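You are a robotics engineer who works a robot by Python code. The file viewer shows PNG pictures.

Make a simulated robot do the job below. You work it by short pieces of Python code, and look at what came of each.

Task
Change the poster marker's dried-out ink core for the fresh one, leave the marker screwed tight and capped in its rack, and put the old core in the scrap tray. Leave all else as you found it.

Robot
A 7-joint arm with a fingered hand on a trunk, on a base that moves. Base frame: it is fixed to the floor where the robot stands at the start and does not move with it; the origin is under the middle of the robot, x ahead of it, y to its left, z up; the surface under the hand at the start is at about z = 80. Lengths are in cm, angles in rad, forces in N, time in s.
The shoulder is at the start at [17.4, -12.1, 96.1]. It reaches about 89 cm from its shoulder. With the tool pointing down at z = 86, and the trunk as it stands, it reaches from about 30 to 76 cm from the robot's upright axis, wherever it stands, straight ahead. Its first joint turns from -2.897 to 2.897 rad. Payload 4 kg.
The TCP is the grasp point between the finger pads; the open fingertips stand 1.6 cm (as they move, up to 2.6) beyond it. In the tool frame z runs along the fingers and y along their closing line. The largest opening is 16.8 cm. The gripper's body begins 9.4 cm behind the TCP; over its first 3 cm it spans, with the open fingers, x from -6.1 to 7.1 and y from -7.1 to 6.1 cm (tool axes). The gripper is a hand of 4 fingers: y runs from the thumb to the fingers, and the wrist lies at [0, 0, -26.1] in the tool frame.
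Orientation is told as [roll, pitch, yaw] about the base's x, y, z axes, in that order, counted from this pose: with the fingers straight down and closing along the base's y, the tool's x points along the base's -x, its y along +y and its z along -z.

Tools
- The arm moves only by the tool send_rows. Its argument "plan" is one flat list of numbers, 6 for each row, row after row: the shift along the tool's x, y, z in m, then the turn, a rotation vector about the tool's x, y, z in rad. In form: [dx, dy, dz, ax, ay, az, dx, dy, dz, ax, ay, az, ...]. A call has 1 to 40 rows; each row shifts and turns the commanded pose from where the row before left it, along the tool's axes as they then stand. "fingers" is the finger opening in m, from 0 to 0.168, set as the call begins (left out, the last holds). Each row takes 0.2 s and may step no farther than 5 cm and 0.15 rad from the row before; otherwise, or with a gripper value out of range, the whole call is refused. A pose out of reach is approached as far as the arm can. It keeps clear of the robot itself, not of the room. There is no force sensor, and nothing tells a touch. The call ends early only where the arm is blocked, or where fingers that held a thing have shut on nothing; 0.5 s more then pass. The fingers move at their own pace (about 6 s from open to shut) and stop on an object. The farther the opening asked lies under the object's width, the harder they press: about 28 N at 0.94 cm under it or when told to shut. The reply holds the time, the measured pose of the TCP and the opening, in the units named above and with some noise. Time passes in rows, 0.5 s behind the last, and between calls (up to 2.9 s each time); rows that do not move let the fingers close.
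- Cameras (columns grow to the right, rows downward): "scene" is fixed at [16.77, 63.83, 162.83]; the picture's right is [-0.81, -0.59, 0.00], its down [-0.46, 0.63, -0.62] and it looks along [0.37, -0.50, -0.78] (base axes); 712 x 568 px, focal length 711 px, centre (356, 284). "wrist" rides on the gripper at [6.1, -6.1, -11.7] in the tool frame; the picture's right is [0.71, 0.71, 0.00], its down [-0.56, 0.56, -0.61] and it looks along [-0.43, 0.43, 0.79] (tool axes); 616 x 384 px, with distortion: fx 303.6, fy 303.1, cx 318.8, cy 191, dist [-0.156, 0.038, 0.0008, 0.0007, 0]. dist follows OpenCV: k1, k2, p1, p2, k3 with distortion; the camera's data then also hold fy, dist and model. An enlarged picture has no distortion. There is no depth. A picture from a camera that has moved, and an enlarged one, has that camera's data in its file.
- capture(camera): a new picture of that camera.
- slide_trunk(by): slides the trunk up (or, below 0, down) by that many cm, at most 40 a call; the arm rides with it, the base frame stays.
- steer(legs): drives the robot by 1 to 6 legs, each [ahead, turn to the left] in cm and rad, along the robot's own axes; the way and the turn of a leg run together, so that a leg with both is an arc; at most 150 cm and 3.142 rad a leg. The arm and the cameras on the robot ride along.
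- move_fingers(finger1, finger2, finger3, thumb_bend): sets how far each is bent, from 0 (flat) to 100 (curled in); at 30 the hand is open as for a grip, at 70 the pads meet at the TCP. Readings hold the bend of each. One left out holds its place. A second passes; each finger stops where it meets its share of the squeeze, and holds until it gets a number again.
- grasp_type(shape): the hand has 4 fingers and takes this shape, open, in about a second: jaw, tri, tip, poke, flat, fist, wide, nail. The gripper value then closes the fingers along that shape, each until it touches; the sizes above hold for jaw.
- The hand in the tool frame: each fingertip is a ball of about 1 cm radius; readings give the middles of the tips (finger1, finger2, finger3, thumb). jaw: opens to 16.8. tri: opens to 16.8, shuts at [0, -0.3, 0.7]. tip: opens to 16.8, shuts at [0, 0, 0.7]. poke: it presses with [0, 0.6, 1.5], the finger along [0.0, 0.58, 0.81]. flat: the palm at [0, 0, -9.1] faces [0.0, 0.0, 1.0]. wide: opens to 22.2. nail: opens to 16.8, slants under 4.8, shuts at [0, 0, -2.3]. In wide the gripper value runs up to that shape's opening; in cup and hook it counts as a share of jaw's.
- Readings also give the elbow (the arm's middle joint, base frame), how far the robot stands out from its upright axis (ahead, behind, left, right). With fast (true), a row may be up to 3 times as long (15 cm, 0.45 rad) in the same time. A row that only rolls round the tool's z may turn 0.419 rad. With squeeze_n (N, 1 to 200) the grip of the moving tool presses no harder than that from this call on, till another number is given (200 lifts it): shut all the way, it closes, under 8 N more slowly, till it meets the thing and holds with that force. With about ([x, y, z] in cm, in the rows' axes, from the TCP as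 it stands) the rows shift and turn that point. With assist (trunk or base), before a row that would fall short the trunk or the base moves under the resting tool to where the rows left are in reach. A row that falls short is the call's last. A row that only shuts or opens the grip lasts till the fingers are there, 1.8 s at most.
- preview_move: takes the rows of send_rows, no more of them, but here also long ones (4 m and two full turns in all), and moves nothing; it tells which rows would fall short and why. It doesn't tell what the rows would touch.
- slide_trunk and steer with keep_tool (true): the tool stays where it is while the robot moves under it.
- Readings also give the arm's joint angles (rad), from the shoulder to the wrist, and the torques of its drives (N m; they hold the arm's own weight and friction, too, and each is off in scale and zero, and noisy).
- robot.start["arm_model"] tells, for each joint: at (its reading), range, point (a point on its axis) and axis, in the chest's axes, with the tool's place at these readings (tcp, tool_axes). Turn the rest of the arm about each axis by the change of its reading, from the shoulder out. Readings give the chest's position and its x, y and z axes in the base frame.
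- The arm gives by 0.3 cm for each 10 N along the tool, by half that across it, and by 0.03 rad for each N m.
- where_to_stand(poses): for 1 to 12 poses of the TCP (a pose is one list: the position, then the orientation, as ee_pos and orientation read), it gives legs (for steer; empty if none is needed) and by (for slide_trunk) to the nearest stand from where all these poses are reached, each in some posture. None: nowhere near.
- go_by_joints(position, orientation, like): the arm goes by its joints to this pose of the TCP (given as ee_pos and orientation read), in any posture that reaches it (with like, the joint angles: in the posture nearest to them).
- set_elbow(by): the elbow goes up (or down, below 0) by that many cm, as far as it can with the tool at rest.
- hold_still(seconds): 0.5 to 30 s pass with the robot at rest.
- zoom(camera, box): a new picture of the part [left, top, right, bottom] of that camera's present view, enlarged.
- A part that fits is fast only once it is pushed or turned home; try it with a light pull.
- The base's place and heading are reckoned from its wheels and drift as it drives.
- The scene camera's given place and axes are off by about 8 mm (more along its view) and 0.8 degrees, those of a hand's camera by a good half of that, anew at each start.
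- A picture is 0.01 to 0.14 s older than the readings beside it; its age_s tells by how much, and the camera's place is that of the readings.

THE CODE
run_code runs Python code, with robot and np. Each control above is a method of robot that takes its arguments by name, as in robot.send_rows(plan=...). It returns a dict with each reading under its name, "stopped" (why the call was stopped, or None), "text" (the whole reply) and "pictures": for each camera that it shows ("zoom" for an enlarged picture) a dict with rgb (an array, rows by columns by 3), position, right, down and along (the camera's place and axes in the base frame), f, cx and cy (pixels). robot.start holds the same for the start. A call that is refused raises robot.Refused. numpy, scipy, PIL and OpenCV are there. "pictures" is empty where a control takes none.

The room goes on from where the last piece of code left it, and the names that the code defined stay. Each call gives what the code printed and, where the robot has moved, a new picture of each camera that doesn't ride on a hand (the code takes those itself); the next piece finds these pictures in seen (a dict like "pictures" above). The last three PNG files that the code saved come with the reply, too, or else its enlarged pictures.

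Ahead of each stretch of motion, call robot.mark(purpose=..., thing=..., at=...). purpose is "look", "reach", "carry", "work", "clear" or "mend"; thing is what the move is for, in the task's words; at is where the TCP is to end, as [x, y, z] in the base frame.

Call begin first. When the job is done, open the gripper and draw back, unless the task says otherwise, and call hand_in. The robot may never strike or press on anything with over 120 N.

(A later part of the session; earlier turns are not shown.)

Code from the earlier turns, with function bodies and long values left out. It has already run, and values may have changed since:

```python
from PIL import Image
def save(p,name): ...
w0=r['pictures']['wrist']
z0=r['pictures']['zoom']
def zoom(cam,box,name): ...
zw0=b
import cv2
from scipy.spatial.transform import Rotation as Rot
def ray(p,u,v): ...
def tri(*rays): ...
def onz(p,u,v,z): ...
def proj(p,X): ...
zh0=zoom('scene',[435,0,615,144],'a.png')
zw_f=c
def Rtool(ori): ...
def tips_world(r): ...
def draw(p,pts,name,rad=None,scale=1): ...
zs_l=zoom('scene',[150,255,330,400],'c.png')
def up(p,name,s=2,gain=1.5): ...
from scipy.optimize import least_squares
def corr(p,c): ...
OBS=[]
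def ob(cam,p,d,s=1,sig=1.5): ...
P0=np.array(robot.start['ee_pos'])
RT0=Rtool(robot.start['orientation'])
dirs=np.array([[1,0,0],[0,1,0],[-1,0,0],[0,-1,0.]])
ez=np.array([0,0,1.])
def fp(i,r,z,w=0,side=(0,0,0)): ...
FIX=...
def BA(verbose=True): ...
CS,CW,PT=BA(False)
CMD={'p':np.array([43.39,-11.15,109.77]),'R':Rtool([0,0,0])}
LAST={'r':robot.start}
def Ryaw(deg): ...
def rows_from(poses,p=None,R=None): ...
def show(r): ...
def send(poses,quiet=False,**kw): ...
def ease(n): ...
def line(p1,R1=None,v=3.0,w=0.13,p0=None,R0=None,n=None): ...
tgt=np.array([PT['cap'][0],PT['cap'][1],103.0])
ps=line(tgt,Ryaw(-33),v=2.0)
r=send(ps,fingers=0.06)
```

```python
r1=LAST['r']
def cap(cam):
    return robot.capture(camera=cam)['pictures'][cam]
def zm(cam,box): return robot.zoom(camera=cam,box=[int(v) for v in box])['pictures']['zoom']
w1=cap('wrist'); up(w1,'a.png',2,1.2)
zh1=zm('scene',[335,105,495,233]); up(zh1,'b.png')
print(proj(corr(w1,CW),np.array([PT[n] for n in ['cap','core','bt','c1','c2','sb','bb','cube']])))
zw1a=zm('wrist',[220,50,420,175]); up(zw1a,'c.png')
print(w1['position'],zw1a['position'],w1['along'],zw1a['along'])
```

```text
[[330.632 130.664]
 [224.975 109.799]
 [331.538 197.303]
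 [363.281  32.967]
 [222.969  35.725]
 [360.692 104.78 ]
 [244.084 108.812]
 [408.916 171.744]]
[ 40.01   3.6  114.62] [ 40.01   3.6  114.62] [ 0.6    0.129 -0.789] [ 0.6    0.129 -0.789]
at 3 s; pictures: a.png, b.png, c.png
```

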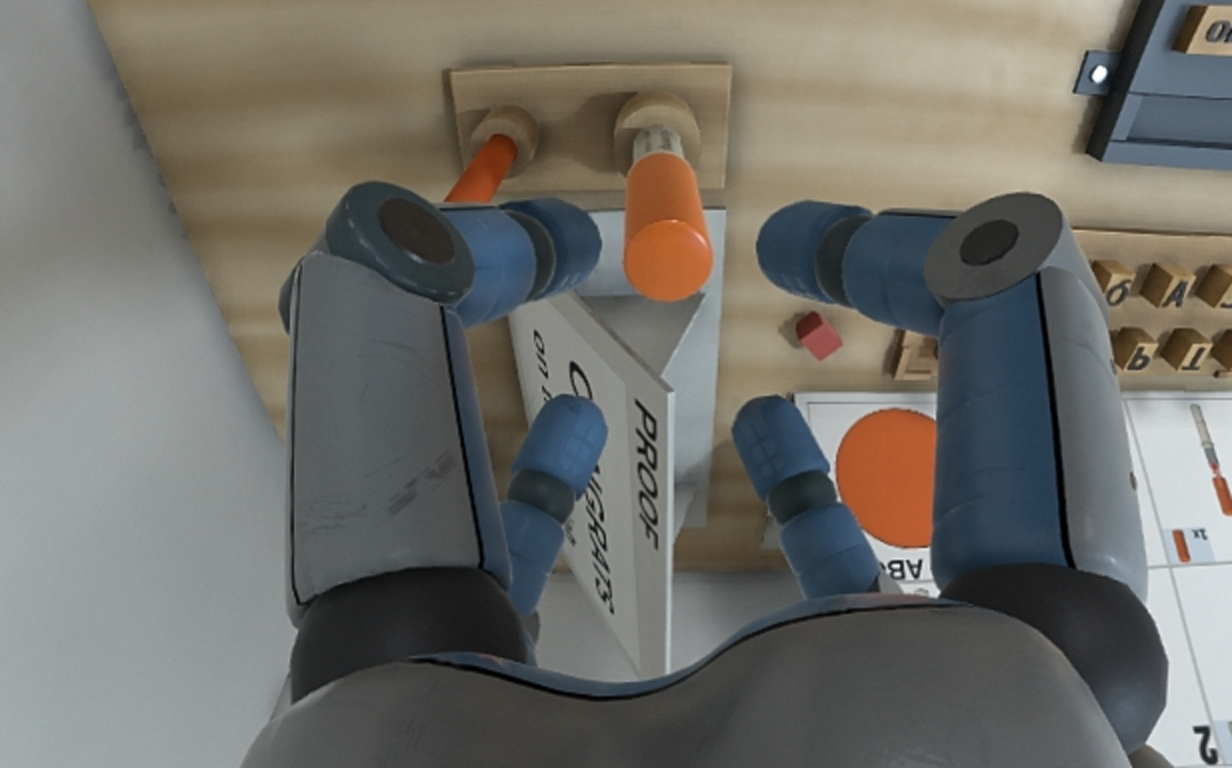

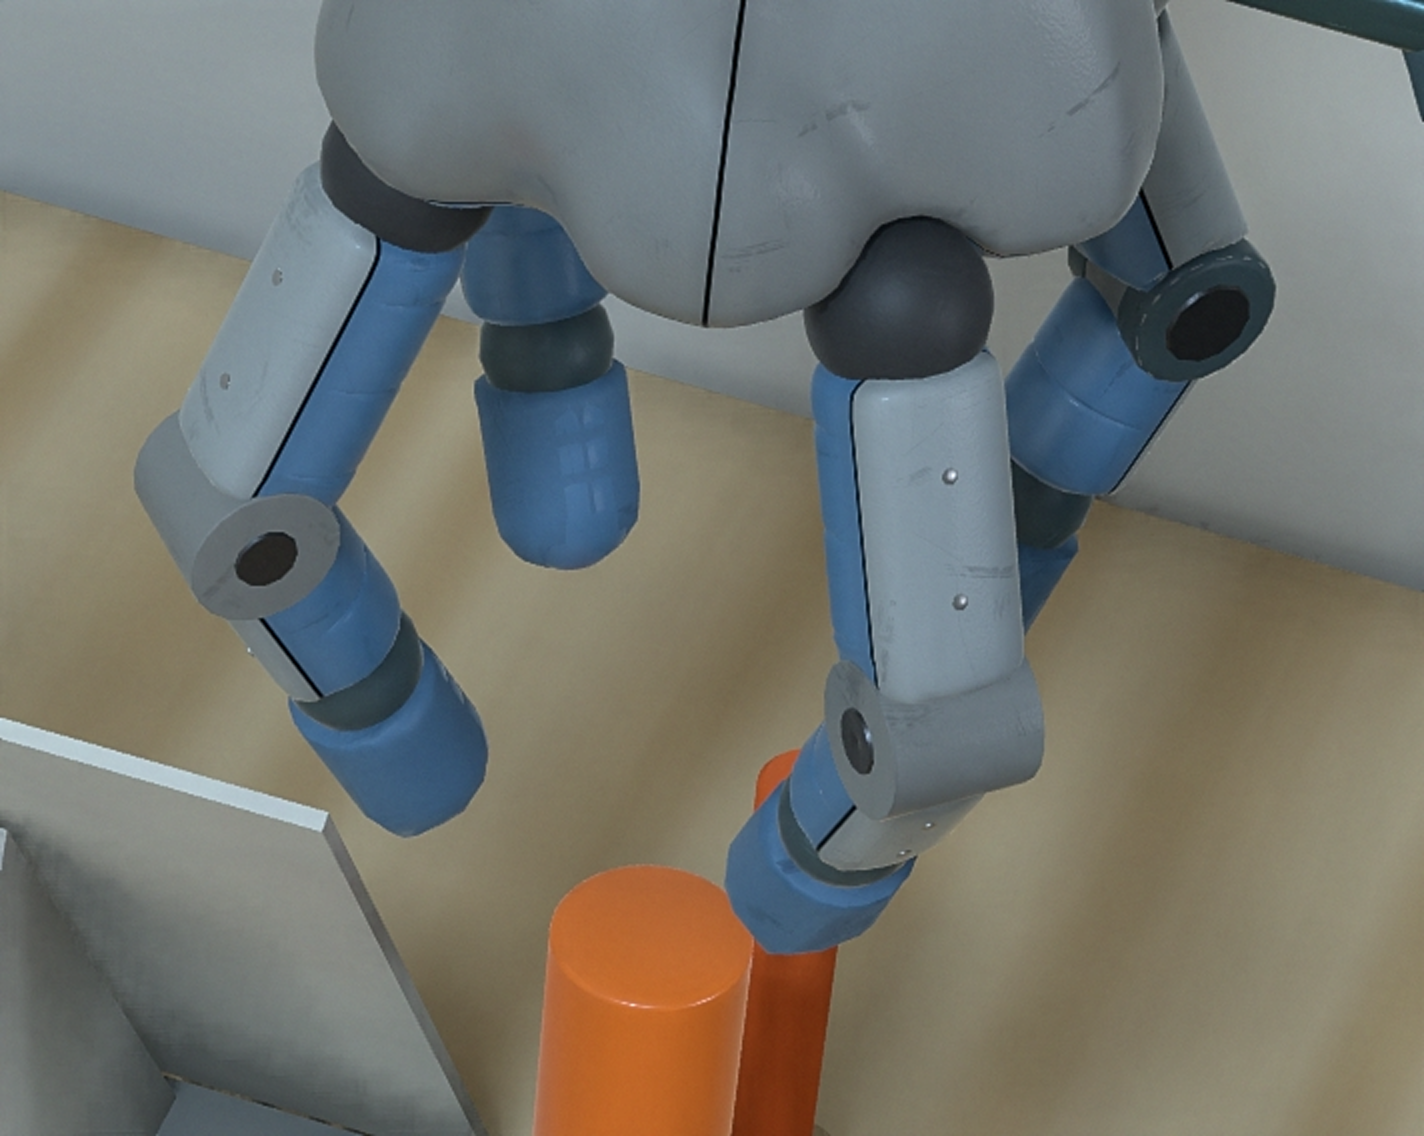

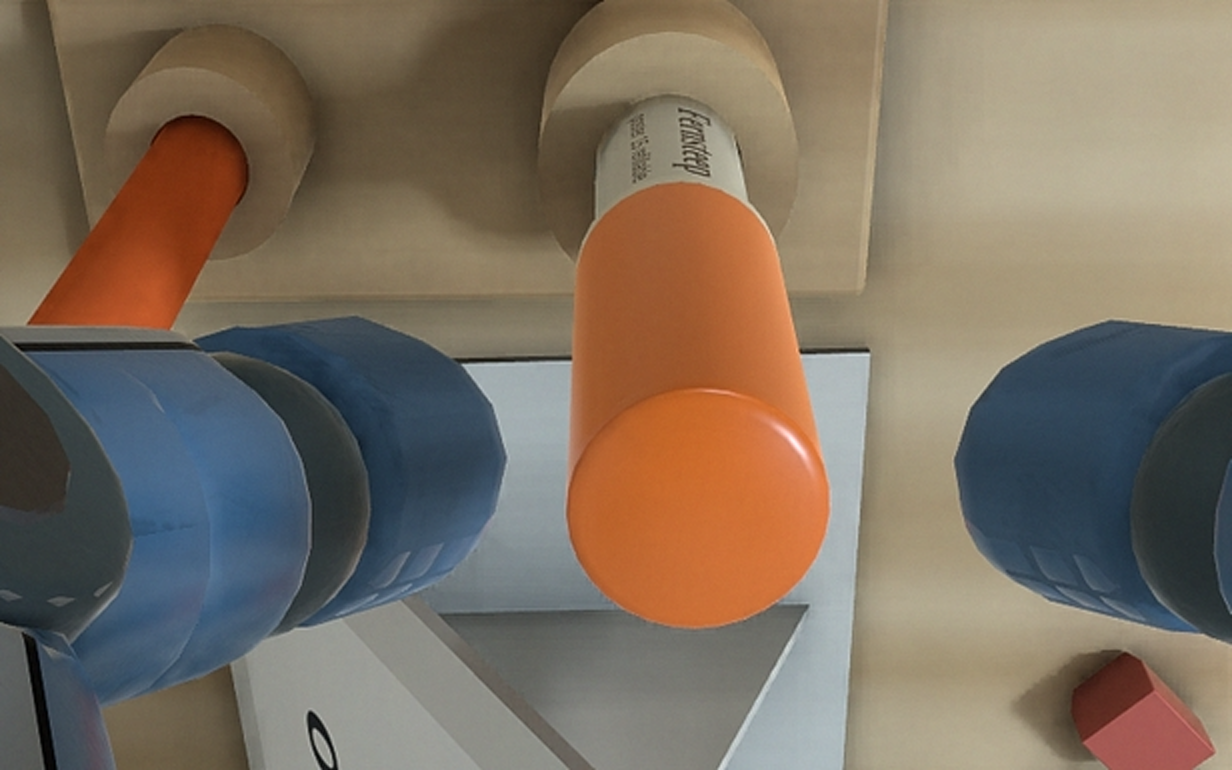

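```python
zw1b=zm('wrist',[205,10,385,122]); up(zw1b,'a.png')
zw1c=zm('wrist',[250,140,470,277]); up(zw1c,'b.png')
zw1d=zm('wrist',[500,185,616,384]); up(zw1d,'c.png',2,1.1)
```

```text
at 3 s; pictures: a.png, b.png, c.png
```

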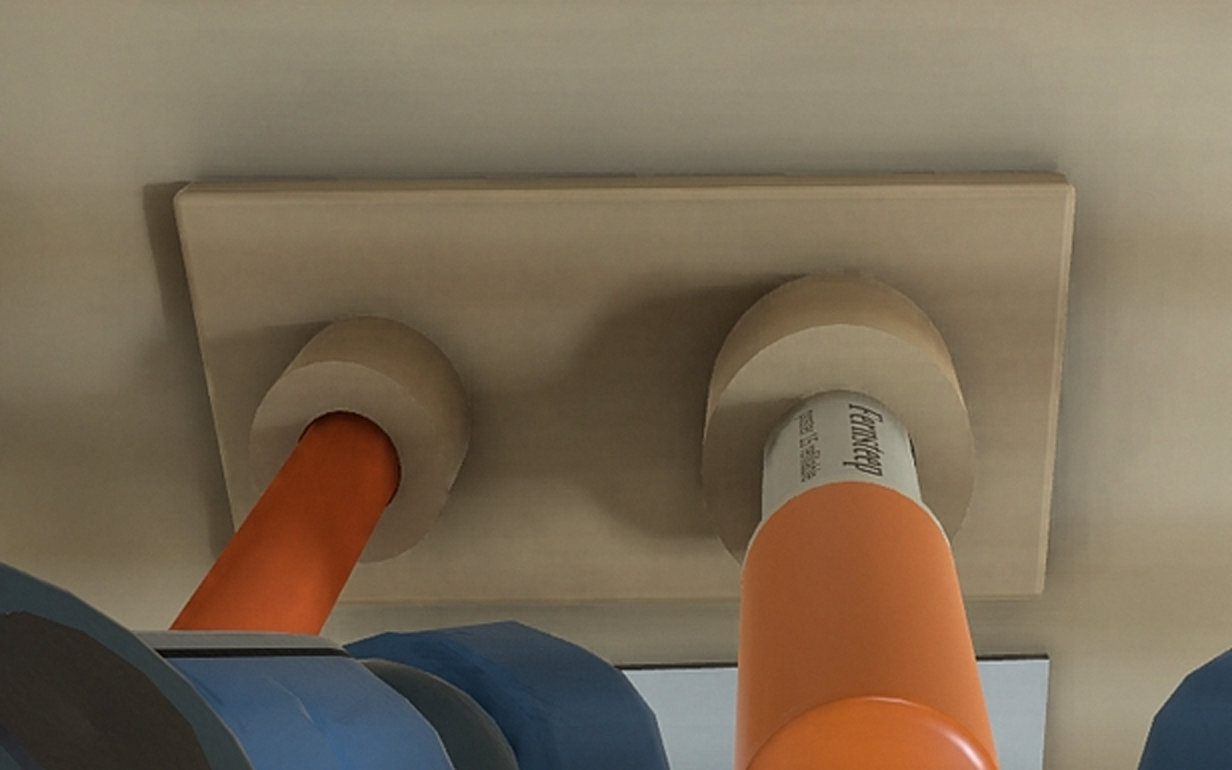

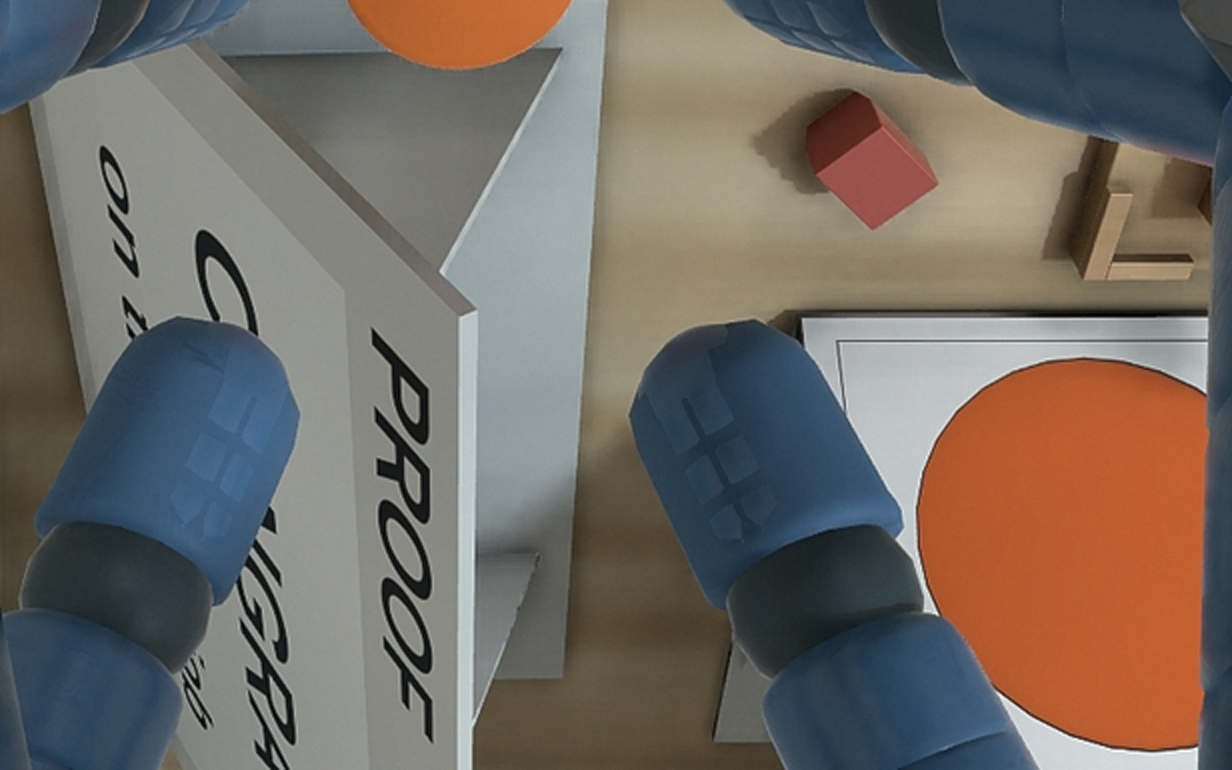

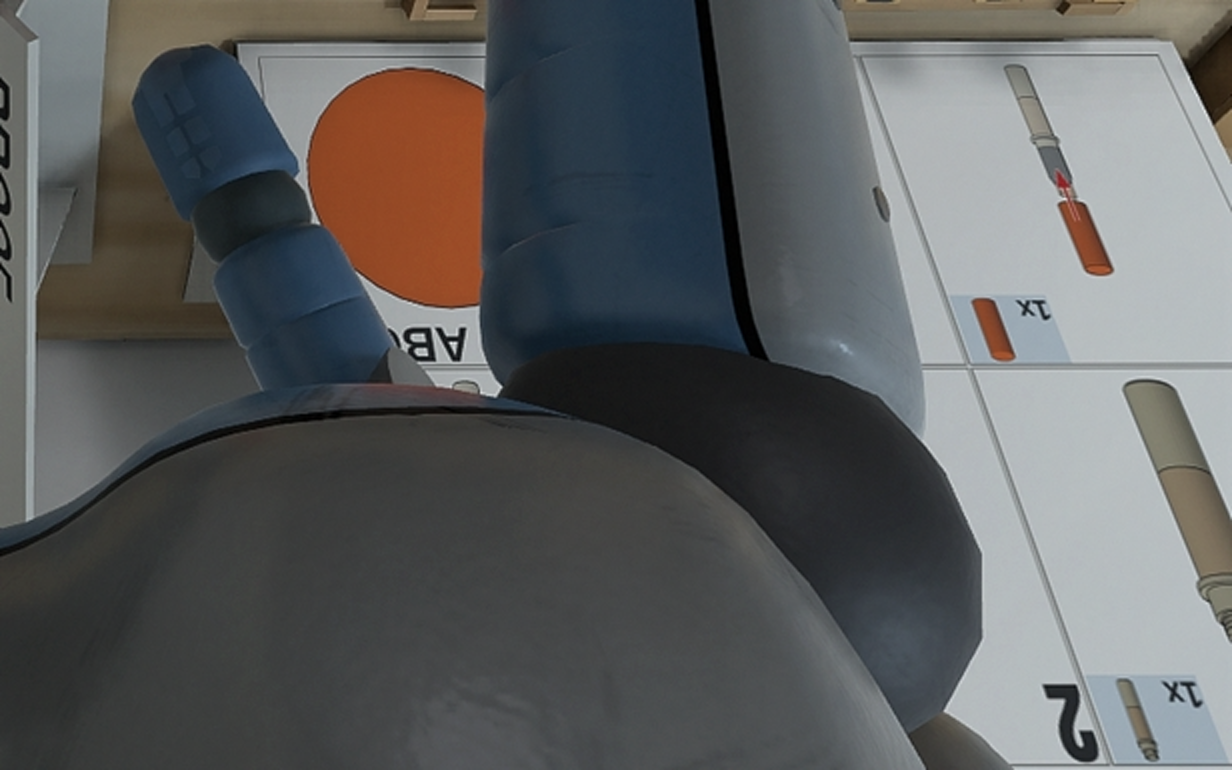

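```python
ob('w',zw1a,dict(cap=(698,508),sb=(870,352)),2,1.2)
ob('w',zw1b,dict(c1=(1074,188),c2=(176,195)),2,1.5)
ob('w',zw1c,dict(bt=(459,318),cube=(877,176),l2=(1085,278),k1=(836,341)),2,1.2)
ob('s',zs_l,dict(k1=(373,188)))
ob('s',zh1,dict(cap=(651.5,936),bt=(328,813)),2)
def fpr(r,i,rad,z,w=0,side=(0,0,0)): return np.array(r['ee_pos'])+Rtool(r['orientation'])@(dirs[i]*rad+ez*z+w*np.array(side))
FIX+=[('s',zh1,lambda g:fpr(r1,1,g[5],g[6],g[2],(1,0,0)),133,279,1.5),('s',zh1,lambda g:fpr(r1,0,g[5],g[6],g[2],(0,1,0)),428,370.5,1.5),('s',zh1,lambda g:fpr(r1,3,g[5],g[6],g[9],(1,0,0)),604,162,1.5),
      ('w',w1,lambda g:fpr(r1,3,g[5],g[6],g[9],(1,0,0)),209,114,1),('w',w1,lambda g:fpr(r1,0,g[5],g[6],g[2],(0,-1,0)),494.5,121,1),
      ('w',zw1c,lambda g:fpr(r1,1,g[7],g[8]),412.5,300,3),('w',zw1c,lambda g:fpr(r1,2,g[7],g[8]),58,298,3),
      ('w',zw1c,lambda g:fpr(r1,1,3.89,0.67),364,203,4),('w',zw1c,lambda g:fpr(r1,2,3.89,0.67),101,202,4),
      ('s',zh1,lambda g:fpr(r1,2,g[7],g[8]),273,171,3),('s',zh1,lambda g:fpr(r1,2,3.89,0.67),282,250,4),('s',zh1,lambda g:fpr(r1,1,3.89,0.67),207,382,4)]
FIX[11]=('w',w0,lambda g:fp(3,g[0],g[1],g[9],(1,0,0)),176,102.5,1)
G0=[7.6,-5,1.1,8.5,-1.5,6.8,-4.7,5,-1.4,1.1]
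def BA(verbose=True):
    global G
    names=sorted({o[2] for o in OBS}); names=[n for n in names if sum(o[2]==n for o in OBS)>1]
    X0=[tri(*[ray(o[1],o[3],o[4]) for o in OBS if o[2]==n])[0] for n in names]
    x0=np.concatenate([np.zeros(12),G0,np.ravel(X0)]);k=12+len(G0)
    def res(x):
        C={'s':x[:6],'w':x[6:12]};g=x[12:k];X=dict(zip(names,x[k:].reshape(-1,3)))
        r=[x[:6]/np.array([.8,.8,1.2,.014,.014,.014]),x[6:12]/np.array([.5,.5,.7,.008,.008,.008])]
        for cam,p,n,u,v,s in OBS:
            if n in X: r.append((proj(corr(p,C[cam]),X[n])-[u,v])/s)
        for cam,p,f,u,v,s in FIX: r.append((proj(corr(p,C[cam]),f(g))-[u,v])/s)
        return np.concatenate(r)
    s=least_squares(res,x0,loss='soft_l1',x_scale='jac')
    cov=np.linalg.inv(s.jac.T@s.jac);sd=np.sqrt(np.diag(cov))
    X=dict(zip(names,s.x[k:].reshape(-1,3)));G=s.x[12:k]
    if verbose:
        print('cs',s.x[:3],s.x[3:6]*57.3,'cw',s.x[6:9],s.x[9:12]*57.3,'g',G);print('res',np.round(s.fun,1))
        for i,n in enumerate(names): print(n,X[n],sd[k+3*i:k+3+3*i])
    return s.x[:6],s.x[6:12],X
CS,CW,PT=BA()
def circ(c,r,n=72,R=np.eye(3)):
    a=np.linspace(0,2*np.pi,n,endpoint=False);return np.array(c)+np.stack([r*np.cos(a),r*np.sin(a),0*a],1)@R.T
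def over(p,C,circles,name,s=2,gain=1.5):
    im=np.clip(np.asarray(p['rgb']).astype(float)*gain,0,255).astype(np.uint8)
    im=cv2.resize(im,None,fx=s,fy=s,interpolation=cv2.INTER_CUBIC);q=corr(p,C)
    for P in circles:
        for uv in proj(q,P)*s:
            if np.all(np.abs(uv)<1e4): cv2.circle(im,(int(round(uv[0])),int(round(uv[1]))),1,(0,255,0),-1)
    Image.fromarray(im).save(name)
M=PT['cap'][:2]
cs=[circ([*M,PT['cap'][2]],1.4),circ([*M,89.8],1.4),circ([*M,85],2.15),circ([*M,81.3],2.15),circ(PT['core'],0.75),circ([*PT['core'][:2],84.5],1.7)]
over(z0,CS,cs,'a.png'); over(zw1a,CW,cs,'b.png')
```

```text
cs [ 0.886 -0.87   1.047] [ 0.175  0.731 -0.311] cw [-0.976  0.229 -0.596] [-0.143  0.428 -0.451] g [ 7.622 -5.032  1.077  8.595 -1.457  6.759 -4.568  5.03  -1.354  1.093]
res [ 1.1 -1.1  0.9  0.2  0.9 -0.4 -2.   0.5 -0.9 -0.3  0.9 -1.   0.4  0.4
 -0.1 -0.1 -0.2  0.2 -0.6  0.   0.3 -0.1  0.   0.  -0.5 -0.1  0.2  0.1
  0.1 -0.1  0.1  0.6 -0.1  0.3 -0.   0.   1.6 -0.3  0.5 -0.2 -0.1 -0.4
  0.3 -0.3  0.3 -0.1  0.1 -0.2  0.2  0.4 -0.2 -0.2  0.1  0.2 -0.1 -0.1
 -0.3  0.5 -0.5  0.1 -0.5 -0.3 -0.2 -0.6  0.4 -0.2 -0.4  1.  -0.3  0.5
 -0.1  0.2  0.1  0.1  0.2  0.4 -0.5 -0.6 -0.8 -0.5  0.  -0.8  1.3  0.
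  0.3  0.1 -0.4  0.5  0.   0.4  0.6 -0.3  0.5 -0.6 -0.1  0.   0.2 -0.1
 -1.3 -0.2  2.5 -0.3  1.1  0.1 -0.8 -0.2  0.4  0.5 -0.3 -0.   0.1 -0.4
 -0.5  0.6 -0.2 -0.5 -0.7  0.3 -1.  -0.1 -1.2 -0.1  0.2 -0.5  0.4  0.3
  1.   0.5  1.2 -1.9]
bb [55.937 -2.843 80.659] [0.085 0.082 0.177]
bt [53.462  6.809 98.008] [0.044 0.038 0.086]
c1 [44.391  8.62  81.225] [0.062 0.081 0.146]
c2 [47.768 -5.816 81.159] [0.07  0.082 0.15 ]
cap [48.56   5.561 97.367] [0.036 0.036 0.083]
core [50.412 -2.206 93.478] [0.056 0.06  0.104]
cube [59.327 19.595 82.076] [0.083 0.085 0.164]
k1 [65.038 21.104 81.296] [0.11  0.089 0.184]
k2 [62.106 34.127 81.329] [0.107 0.119 0.197]
l1 [49.876 23.845 81.356] [0.074 0.1   0.166]
l2 [61.525 26.627 81.37 ] [0.091 0.099 0.171]
sb [52.49  10.927 80.32 ] [0.073 0.079 0.167]
at 3 s; pictures: a.png, b.png
```

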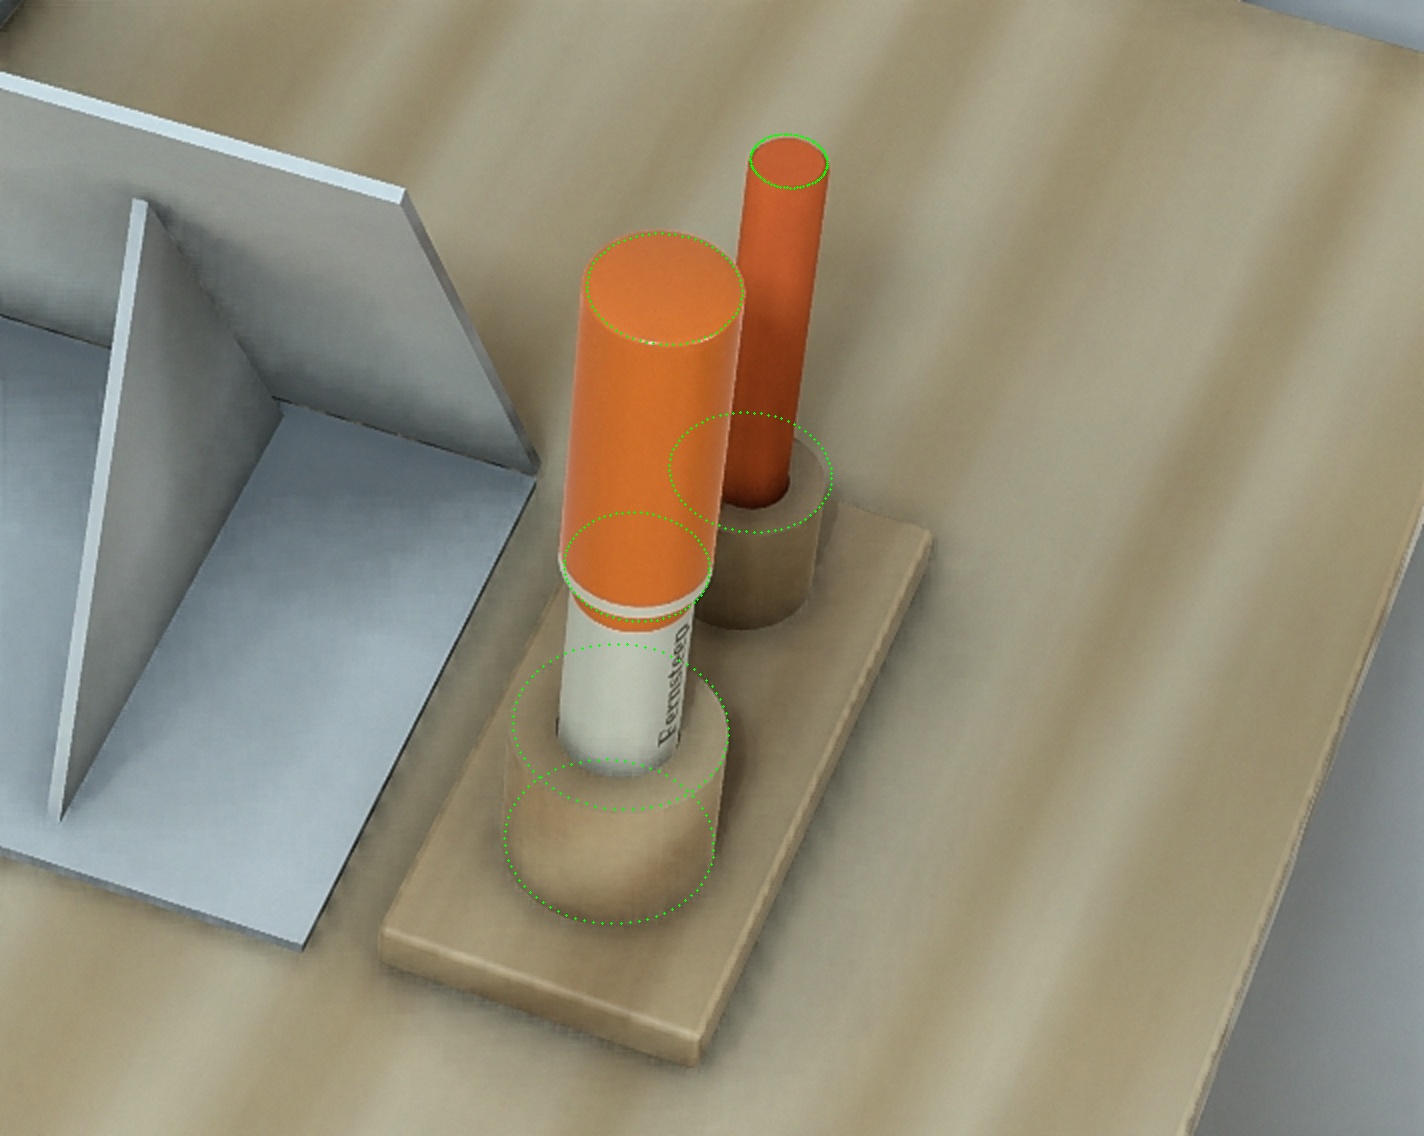

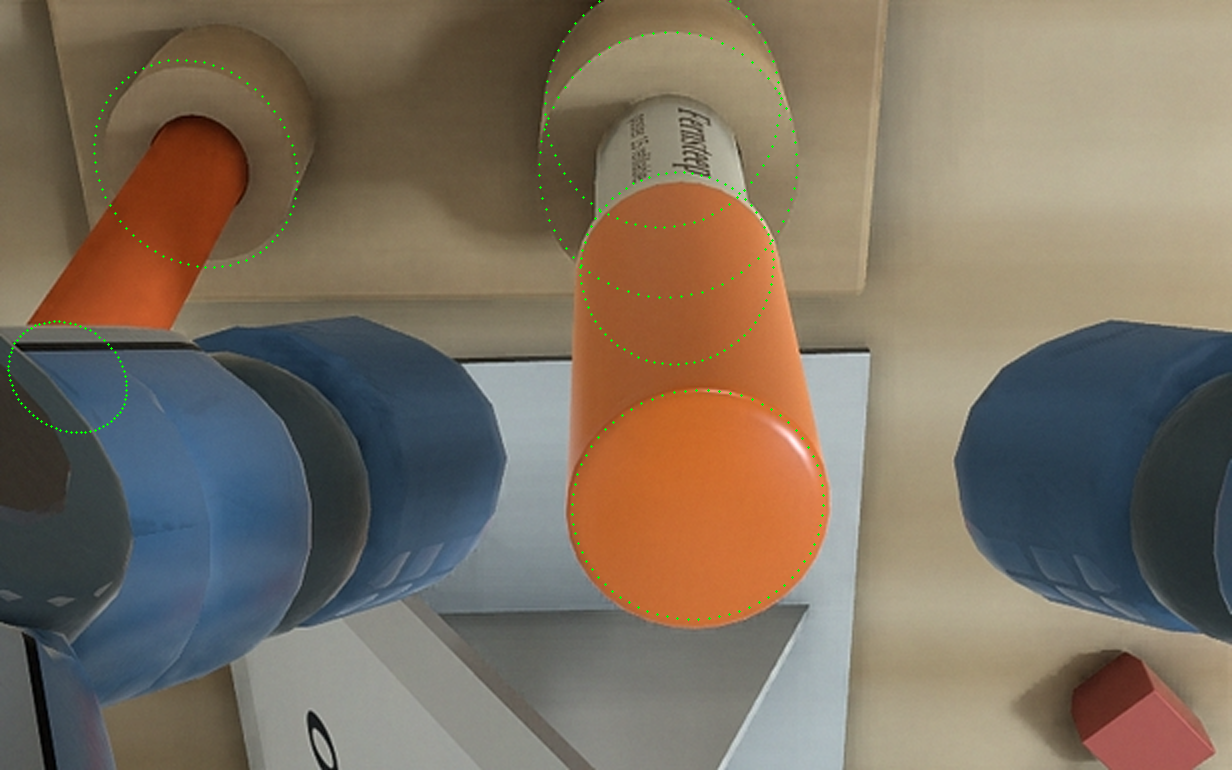

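```python
M=np.array([48.56,5.56])
robot.mark(purpose='reach',thing="marker's cap",at=[48.56,5.56,96.4])
r=send(line(CMD['p']+[0.03,0.08,-6.6],v=1.6),fingers=0.042)
def hold(n=1): return [(CMD['p'].copy(),CMD['R'].copy())]*n
r=send(hold(1),fingers=0.0,squeeze_n=22); print(r['text'])
print(tips_world(r),tips_world(r).mean(0))
r2=r
zs2=zm('scene',[320,150,500,320]); up(zs2,'a.png',1)
w2=cap('wrist'); up(w2,'b.png',2,1.2)
```

```text
t 5.2 stop None pos [48.67, 5.52, 96.43] ori [0.001, 0.001, -0.574] w 4.13 bend [60.0, 60.0, 60.0, 60.0]
  tips [[3.06, 0.03, 0.7], [-0.02, 3.03, 0.68], [-3.01, 0.02, 0.7], [-0.01, -2.98, 0.67]] 
  q [0.421, -0.838, -0.051, 2.026, -0.002, 1.162, -0.576] tau [-0.05, -0.35, -7.7, -6.73, 0.01, 0.04, 0.05]
  err [0.046 0.09  0.03 ] [0.001 0.    0.002] chest [-0.05, -0.02, 104.05]
t 6.5 stop None pos [48.67, 5.52, 96.43] ori [0.001, 0.001, -0.574] w 2.44 bend [65.0, 65.0, 65.0, 64.0]
  tips [[2.11, -0.08, 0.69], [0.02, 2.08, 0.6], [-2.04, -0.05, 0.6], [0.0, -2.09, 0.57]] 
  q [0.421, -0.838, -0.051, 2.028, -0.002, 1.162, -0.576] tau [-0.24, 0.0, -7.66, -6.69, -0.07, 0.04, 0.08]
  err [0.046 0.09  0.03 ] [0.001 0.    0.002] chest [-0.05, -0.01, 104.05]
t: 6.5
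ee_pos: [48.67, 5.52, 96.43]
orientation: [0.001, 0.001, -0.574]
gripper_width: 2.44
shape: jaw
bend: [65.0, 65.0, 65.0, 64.0]
fingertips: [[2.11, -0.08, 0.69], [0.02, 2.08, 0.6], [-2.04, -0.05, 0.6], [0.0, -2.09, 0.57]]
joint angles: [0.421, -0.838, -0.051, 2.028, -0.002, 1.162, -0.576]
joint torques: [-0.24, 0.0, -7.66, -6.69, -0.07, 0.04, 0.08]
elbow: [23.12, -6.12, 130.6]
joints allow a turn about the tool's z of: [3.84, -2.443]
trunk travel left (down, up): [-52.4, 6.6]
robot x, y, heading: [0.13, 0.28, 0.004]
stands out: [55.1, 25.5, 26.7, 26.7]
chest position: [-0.05, -0.01, 104.05]
chest axes: [[1.0, 0.0, 0.0], [0.0, 1.0, -0.0001], [0.0, 0.0001, 1.0]]
[[46.855  6.599 95.742]
 [49.782  7.278 95.832]
 [50.356  4.371 95.828]
 [47.535  3.766 95.858]] [48.632  5.504 95.815]
at 7 s; pictures: scene, a.png, b.png
```

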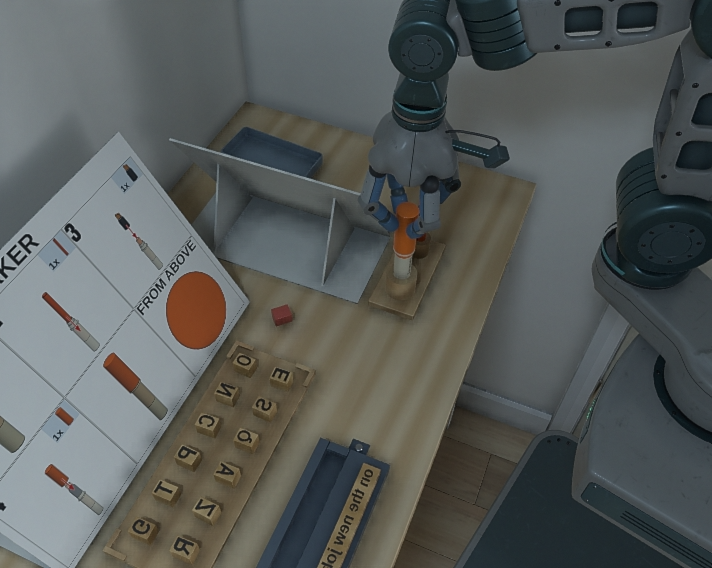

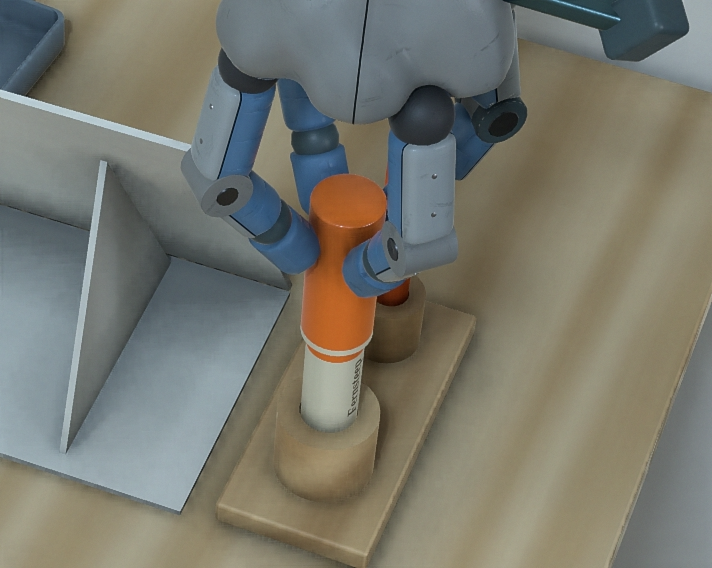

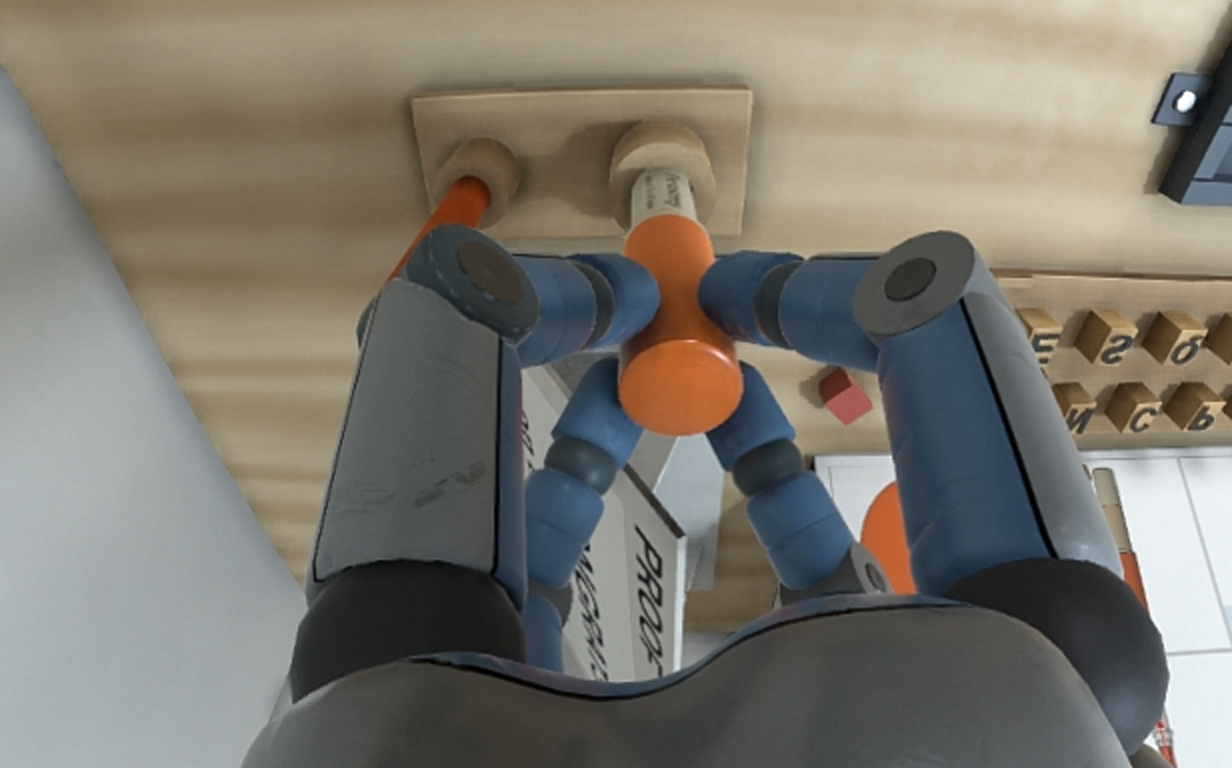

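```python
zw2a=zm('wrist',[240,50,440,225])
robot.mark(purpose='work',thing="marker's cap",at=[48.6,5.55,97.9])
r=send(line(CMD['p']+[-0.05,0.03,1.5],n=5))
zs3=zm('scene',[345,180,475,310]); up(zs3,'a.png',1)
zw3=zm('wrist',[240,50,440,225]); up(zw3,'b.png',1,1.4)
```

```text
t 7.9 stop None pos [48.56, 5.4, 97.82] ori [0.003, 0.001, -0.574] w 2.44 bend [65.0, 65.0, 65.0, 64.0]
  tips [[2.11, -0.08, 0.69], [0.02, 2.08, 0.6], [-2.04, -0.05, 0.6], [0.0, -2.09, 0.57]] 
  q [0.415, -0.831, -0.068, 1.99, -0.003, 1.216, -0.578] tau [-0.83, -0.01, -7.6, -7.59, 0.02, 0.15, 0.07]
  err [-0.014 -0.06  -0.08 ] [ 0.003 -0.001  0.002] chest [-0.04, -0.01, 104.05]
at 8 s; pictures: scene, a.png, b.png
```

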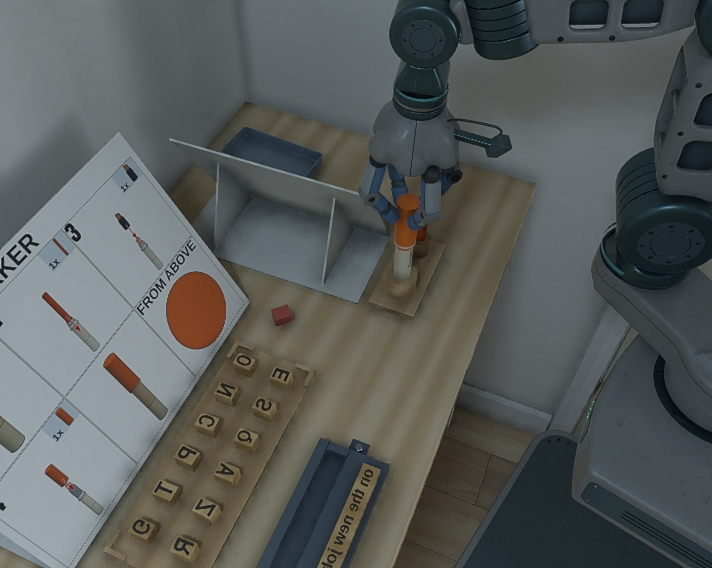

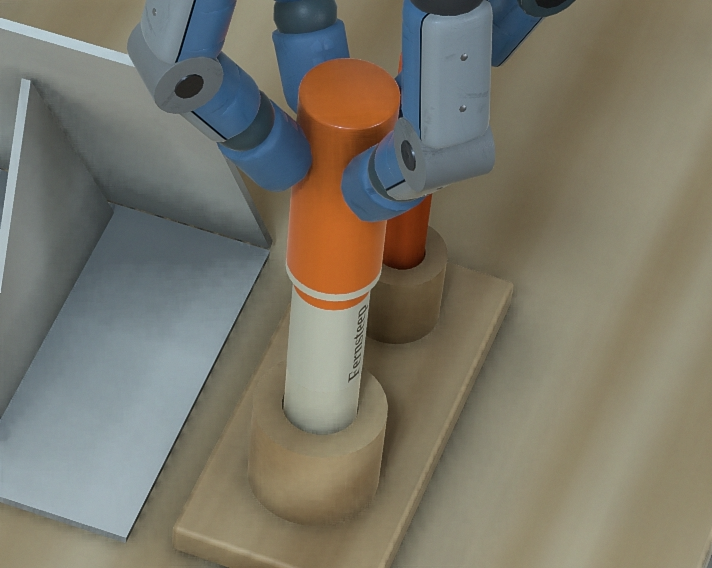

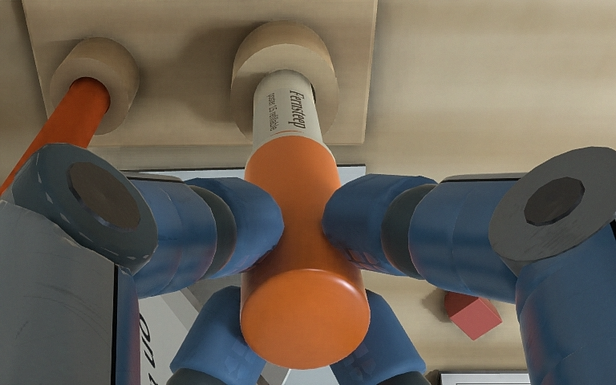

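```python
zs_ref=zm('scene',[345,200,475,330])
robot.mark(purpose='work',thing="marker's cap",at=[48.7,5.0,96.4])
u=np.array([np.cos(np.radians(283.3)),np.sin(np.radians(283.3)),0])
pc=np.array([48.58,5.52,96.42])
ps=line(pc,n=4)+line(pc+0.5*u,p0=pc,n=4)
r=send(ps)
zs4=zm('scene',[345,200,475,330]); up(zs4,'a.png',1)
d=np.abs(zs4['rgb'].astype(float)-zs_ref['rgb'].astype(float)); Image.fromarray(np.clip(d*5,0,255).astype(np.uint8)).save('b.png')
zw4=zm('wrist',[240,50,440,225]); up(zw4,'c.png',1,1.4)
```

```text
t 9.8 stop None pos [48.73, 5.02, 96.31] ori [0.006, 0.001, -0.575] w 2.45 bend [65.0, 65.0, 65.0, 64.0]
  tips [[2.02, 0.02, 0.53], [0.02, 2.08, 0.6], [-2.04, -0.05, 0.6], [0.0, -2.09, 0.57]] 
  q [0.428, -0.829, -0.051, 2.028, -0.01, 1.162, -0.585] tau [0.55, 0.18, -7.78, -6.45, 0.14, 0.07, 0.02]
  err [ 0.035 -0.013 -0.11 ] [ 0.006 -0.002  0.001] chest [-0.05, -0.01, 104.06]
at 10 s; pictures: scene, a.png, b.png, c.png
```

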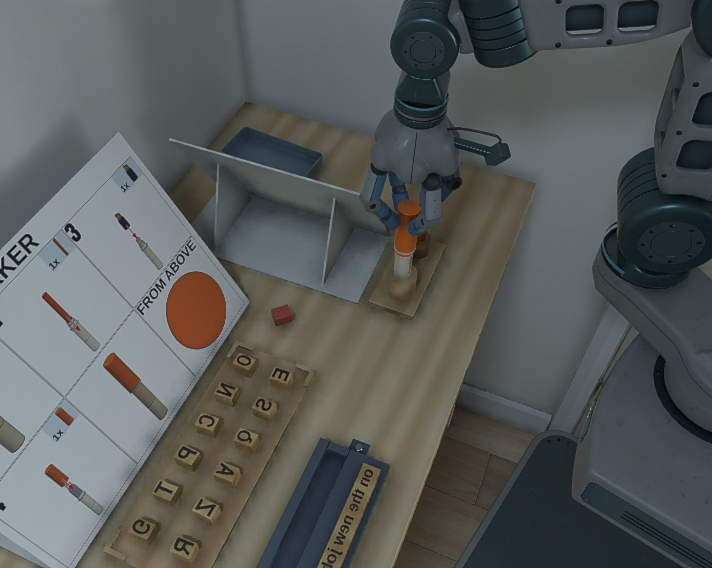

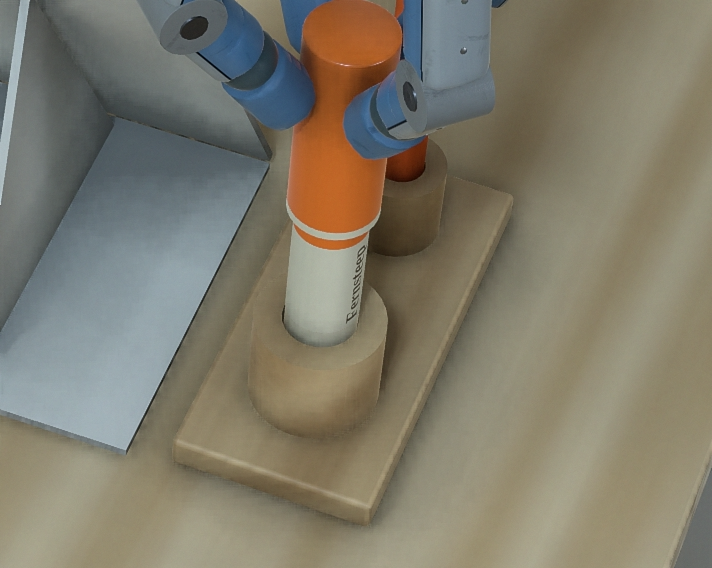

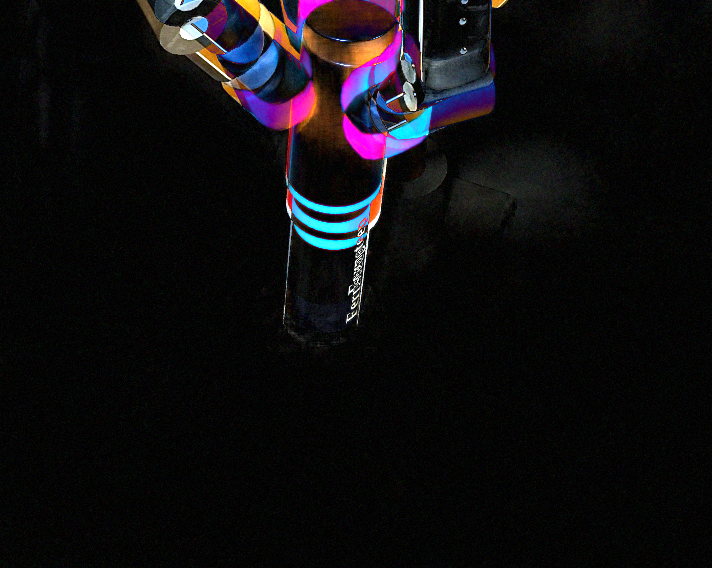

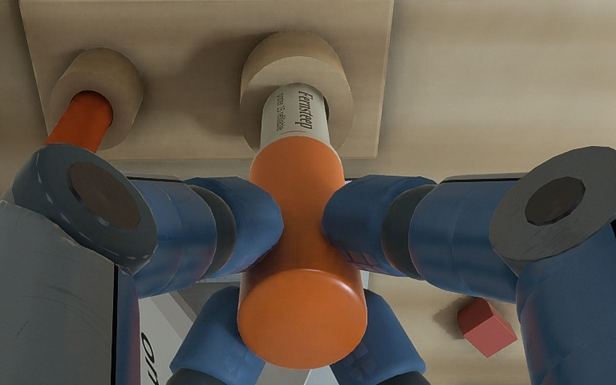

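```python
AM=robot.start['arm_model']
def jac(r):
    q=np.array(r['joint angles'])-np.array(AM['at']);R=np.eye(3);t=np.zeros(3);A=[];P=[]
    for i in range(7):
        a=np.array(AM['axis'][i]);p=np.array(AM['point'][i]);A.append(R@a);P.append(R@p+t)
        Ri=Rot.from_rotvec(a/np.linalg.norm(a)*q[i]).as_matrix();t=R@(p-Ri@p)+t;R=R@Ri
    tcp=R@np.array(AM['tcp'])+t
    return np.array([np.r_[np.cross(a,(tcp-p)/100),a] for a,p in zip(A,P)])
print(jac(r))
ax=np.cross([0,0,1.],u)
def tilt(deg,axis=None): return Rot.from_rotvec((ax if axis is None else axis)*np.radians(deg)).as_matrix()
robot.mark(purpose='work',thing="marker's cap",at=[float(v) for v in pc+1.05*u])
r=send(line(pc+1.05*u+[0,0,0.05],tilt(3)@Ryaw(-33),n=4))
zs5=zm('scene',[345,200,475,330]); up(zs5,'a.png',1)
d=np.abs(zs5['rgb'].astype(float)-zs4['rgb'].astype(float)); Image.fromarray(np.clip(d*5,0,255).astype(np.uint8)).save('b.png')
zw5=zm('wrist',[240,50,440,225]); up(zw5,'c.png',1,1.4)
```

```text
[[ 0.05  -0.427  0.     0.     0.    -1.   ]
 [ 0.119 -0.276  0.     0.     0.    -1.   ]
 [-0.071 -0.03  -0.301 -0.39   0.921  0.   ]
 [-0.314 -0.133 -0.278 -0.39   0.921 -0.   ]
 [ 0.071 -0.164 -0.001 -0.364 -0.154 -0.919]
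 [-0.239 -0.104 -0.001 -0.399  0.917  0.004]
 [ 0.     0.     0.     0.001  0.005 -1.   ]]
t 10.9 stop None pos [48.7, 4.71, 96.39] ori [0.037, 0.038, -0.571] w 2.45 bend [65.0, 65.0, 65.0, 64.0]
  tips [[2.02, 0.02, 0.53], [0.02, 2.08, 0.6], [-2.04, -0.05, 0.6], [0.0, -2.09, 0.57]] 
  q [0.461, -0.791, -0.044, 2.021, -0.131, 1.155, -0.552] tau [1.62, 1.1, -7.68, -6.94, 0.56, 0.39, 0.09]
  err [-0.122  0.212 -0.08 ] [ 0.001 -0.     0.004] chest [-0.06, 0.02, 104.06]
at 11 s; pictures: scene, a.png, b.png, c.png
```

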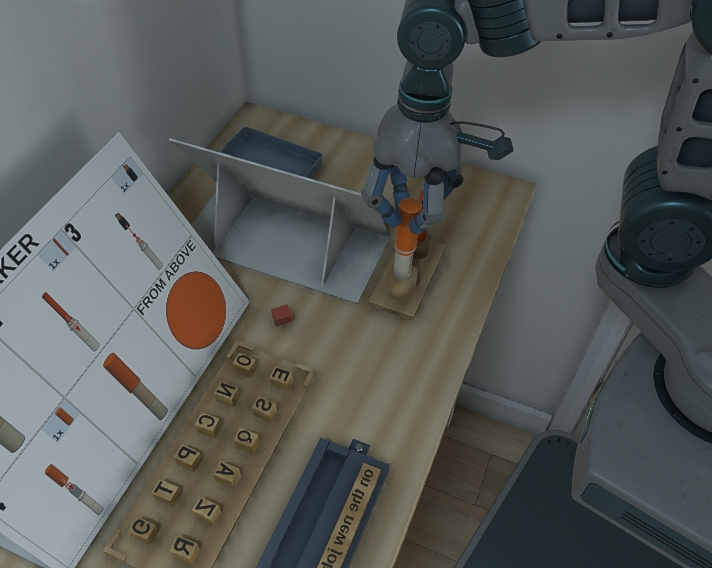

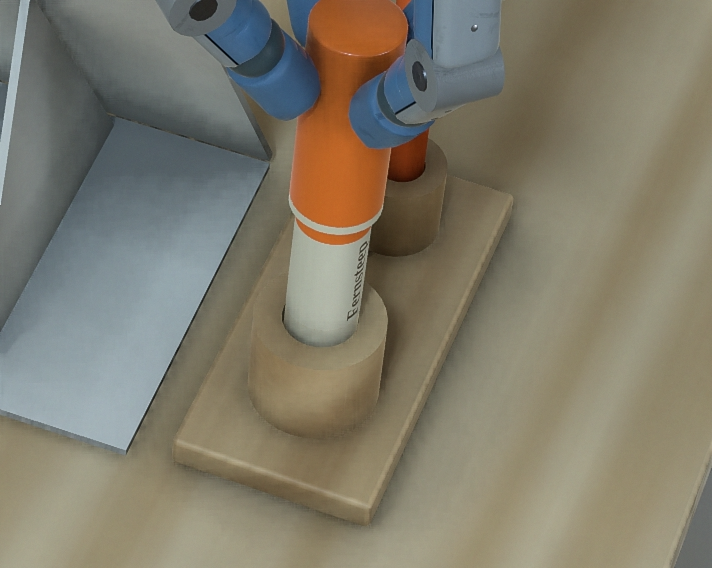

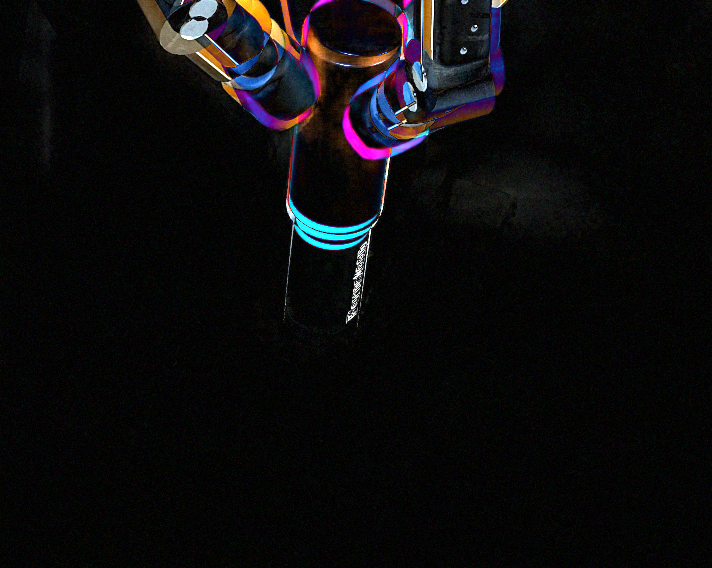

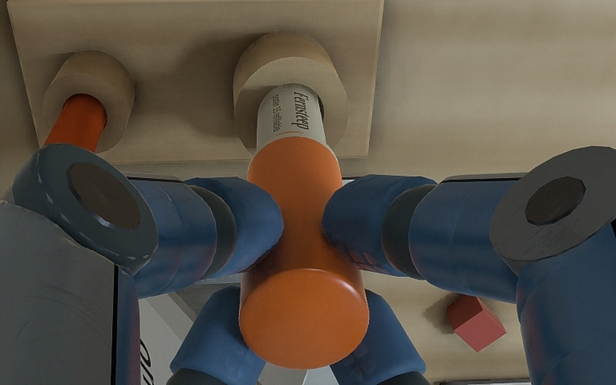

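```python
p1=pc+1.45*u+[0,0,0.05]; R1=tilt(3.8)@Ryaw(-33); axm=tilt(4.3)@np.array([0,0,1.])
robot.mark(purpose='work',thing="marker's cap",at=[float(v) for v in p1+1.2*axm])
r=send(line(p1,R1,n=3)+line(p1+1.2*axm,R1,p0=p1,R0=R1,n=6))
zs6=zm('scene',[345,190,475,320]); up(zs6,'a.png',1)
zw6=zm('wrist',[240,50,440,225]); up(zw6,'c.png',1,1.4)
```

```text
t 12.8 stop None pos [48.92, 4.29, 97.54] ori [0.047, 0.05, -0.571] w 2.45 bend [65.0, 65.0, 65.0, 64.0]
  tips [[2.02, 0.02, 0.53], [0.02, 2.08, 0.6], [-2.04, -0.05, 0.6], [0.0, -2.09, 0.57]] 
  q [0.471, -0.761, -0.049, 1.984, -0.194, 1.197, -0.529] tau [2.64, 2.02, -8.26, -7.69, 0.98, 0.54, 0.1]
  err [-0.014  0.269 -0.127] [0.002 0.001 0.004] chest [-0.07, 0.05, 104.0]
at 13 s; pictures: scene, a.png, c.png
```

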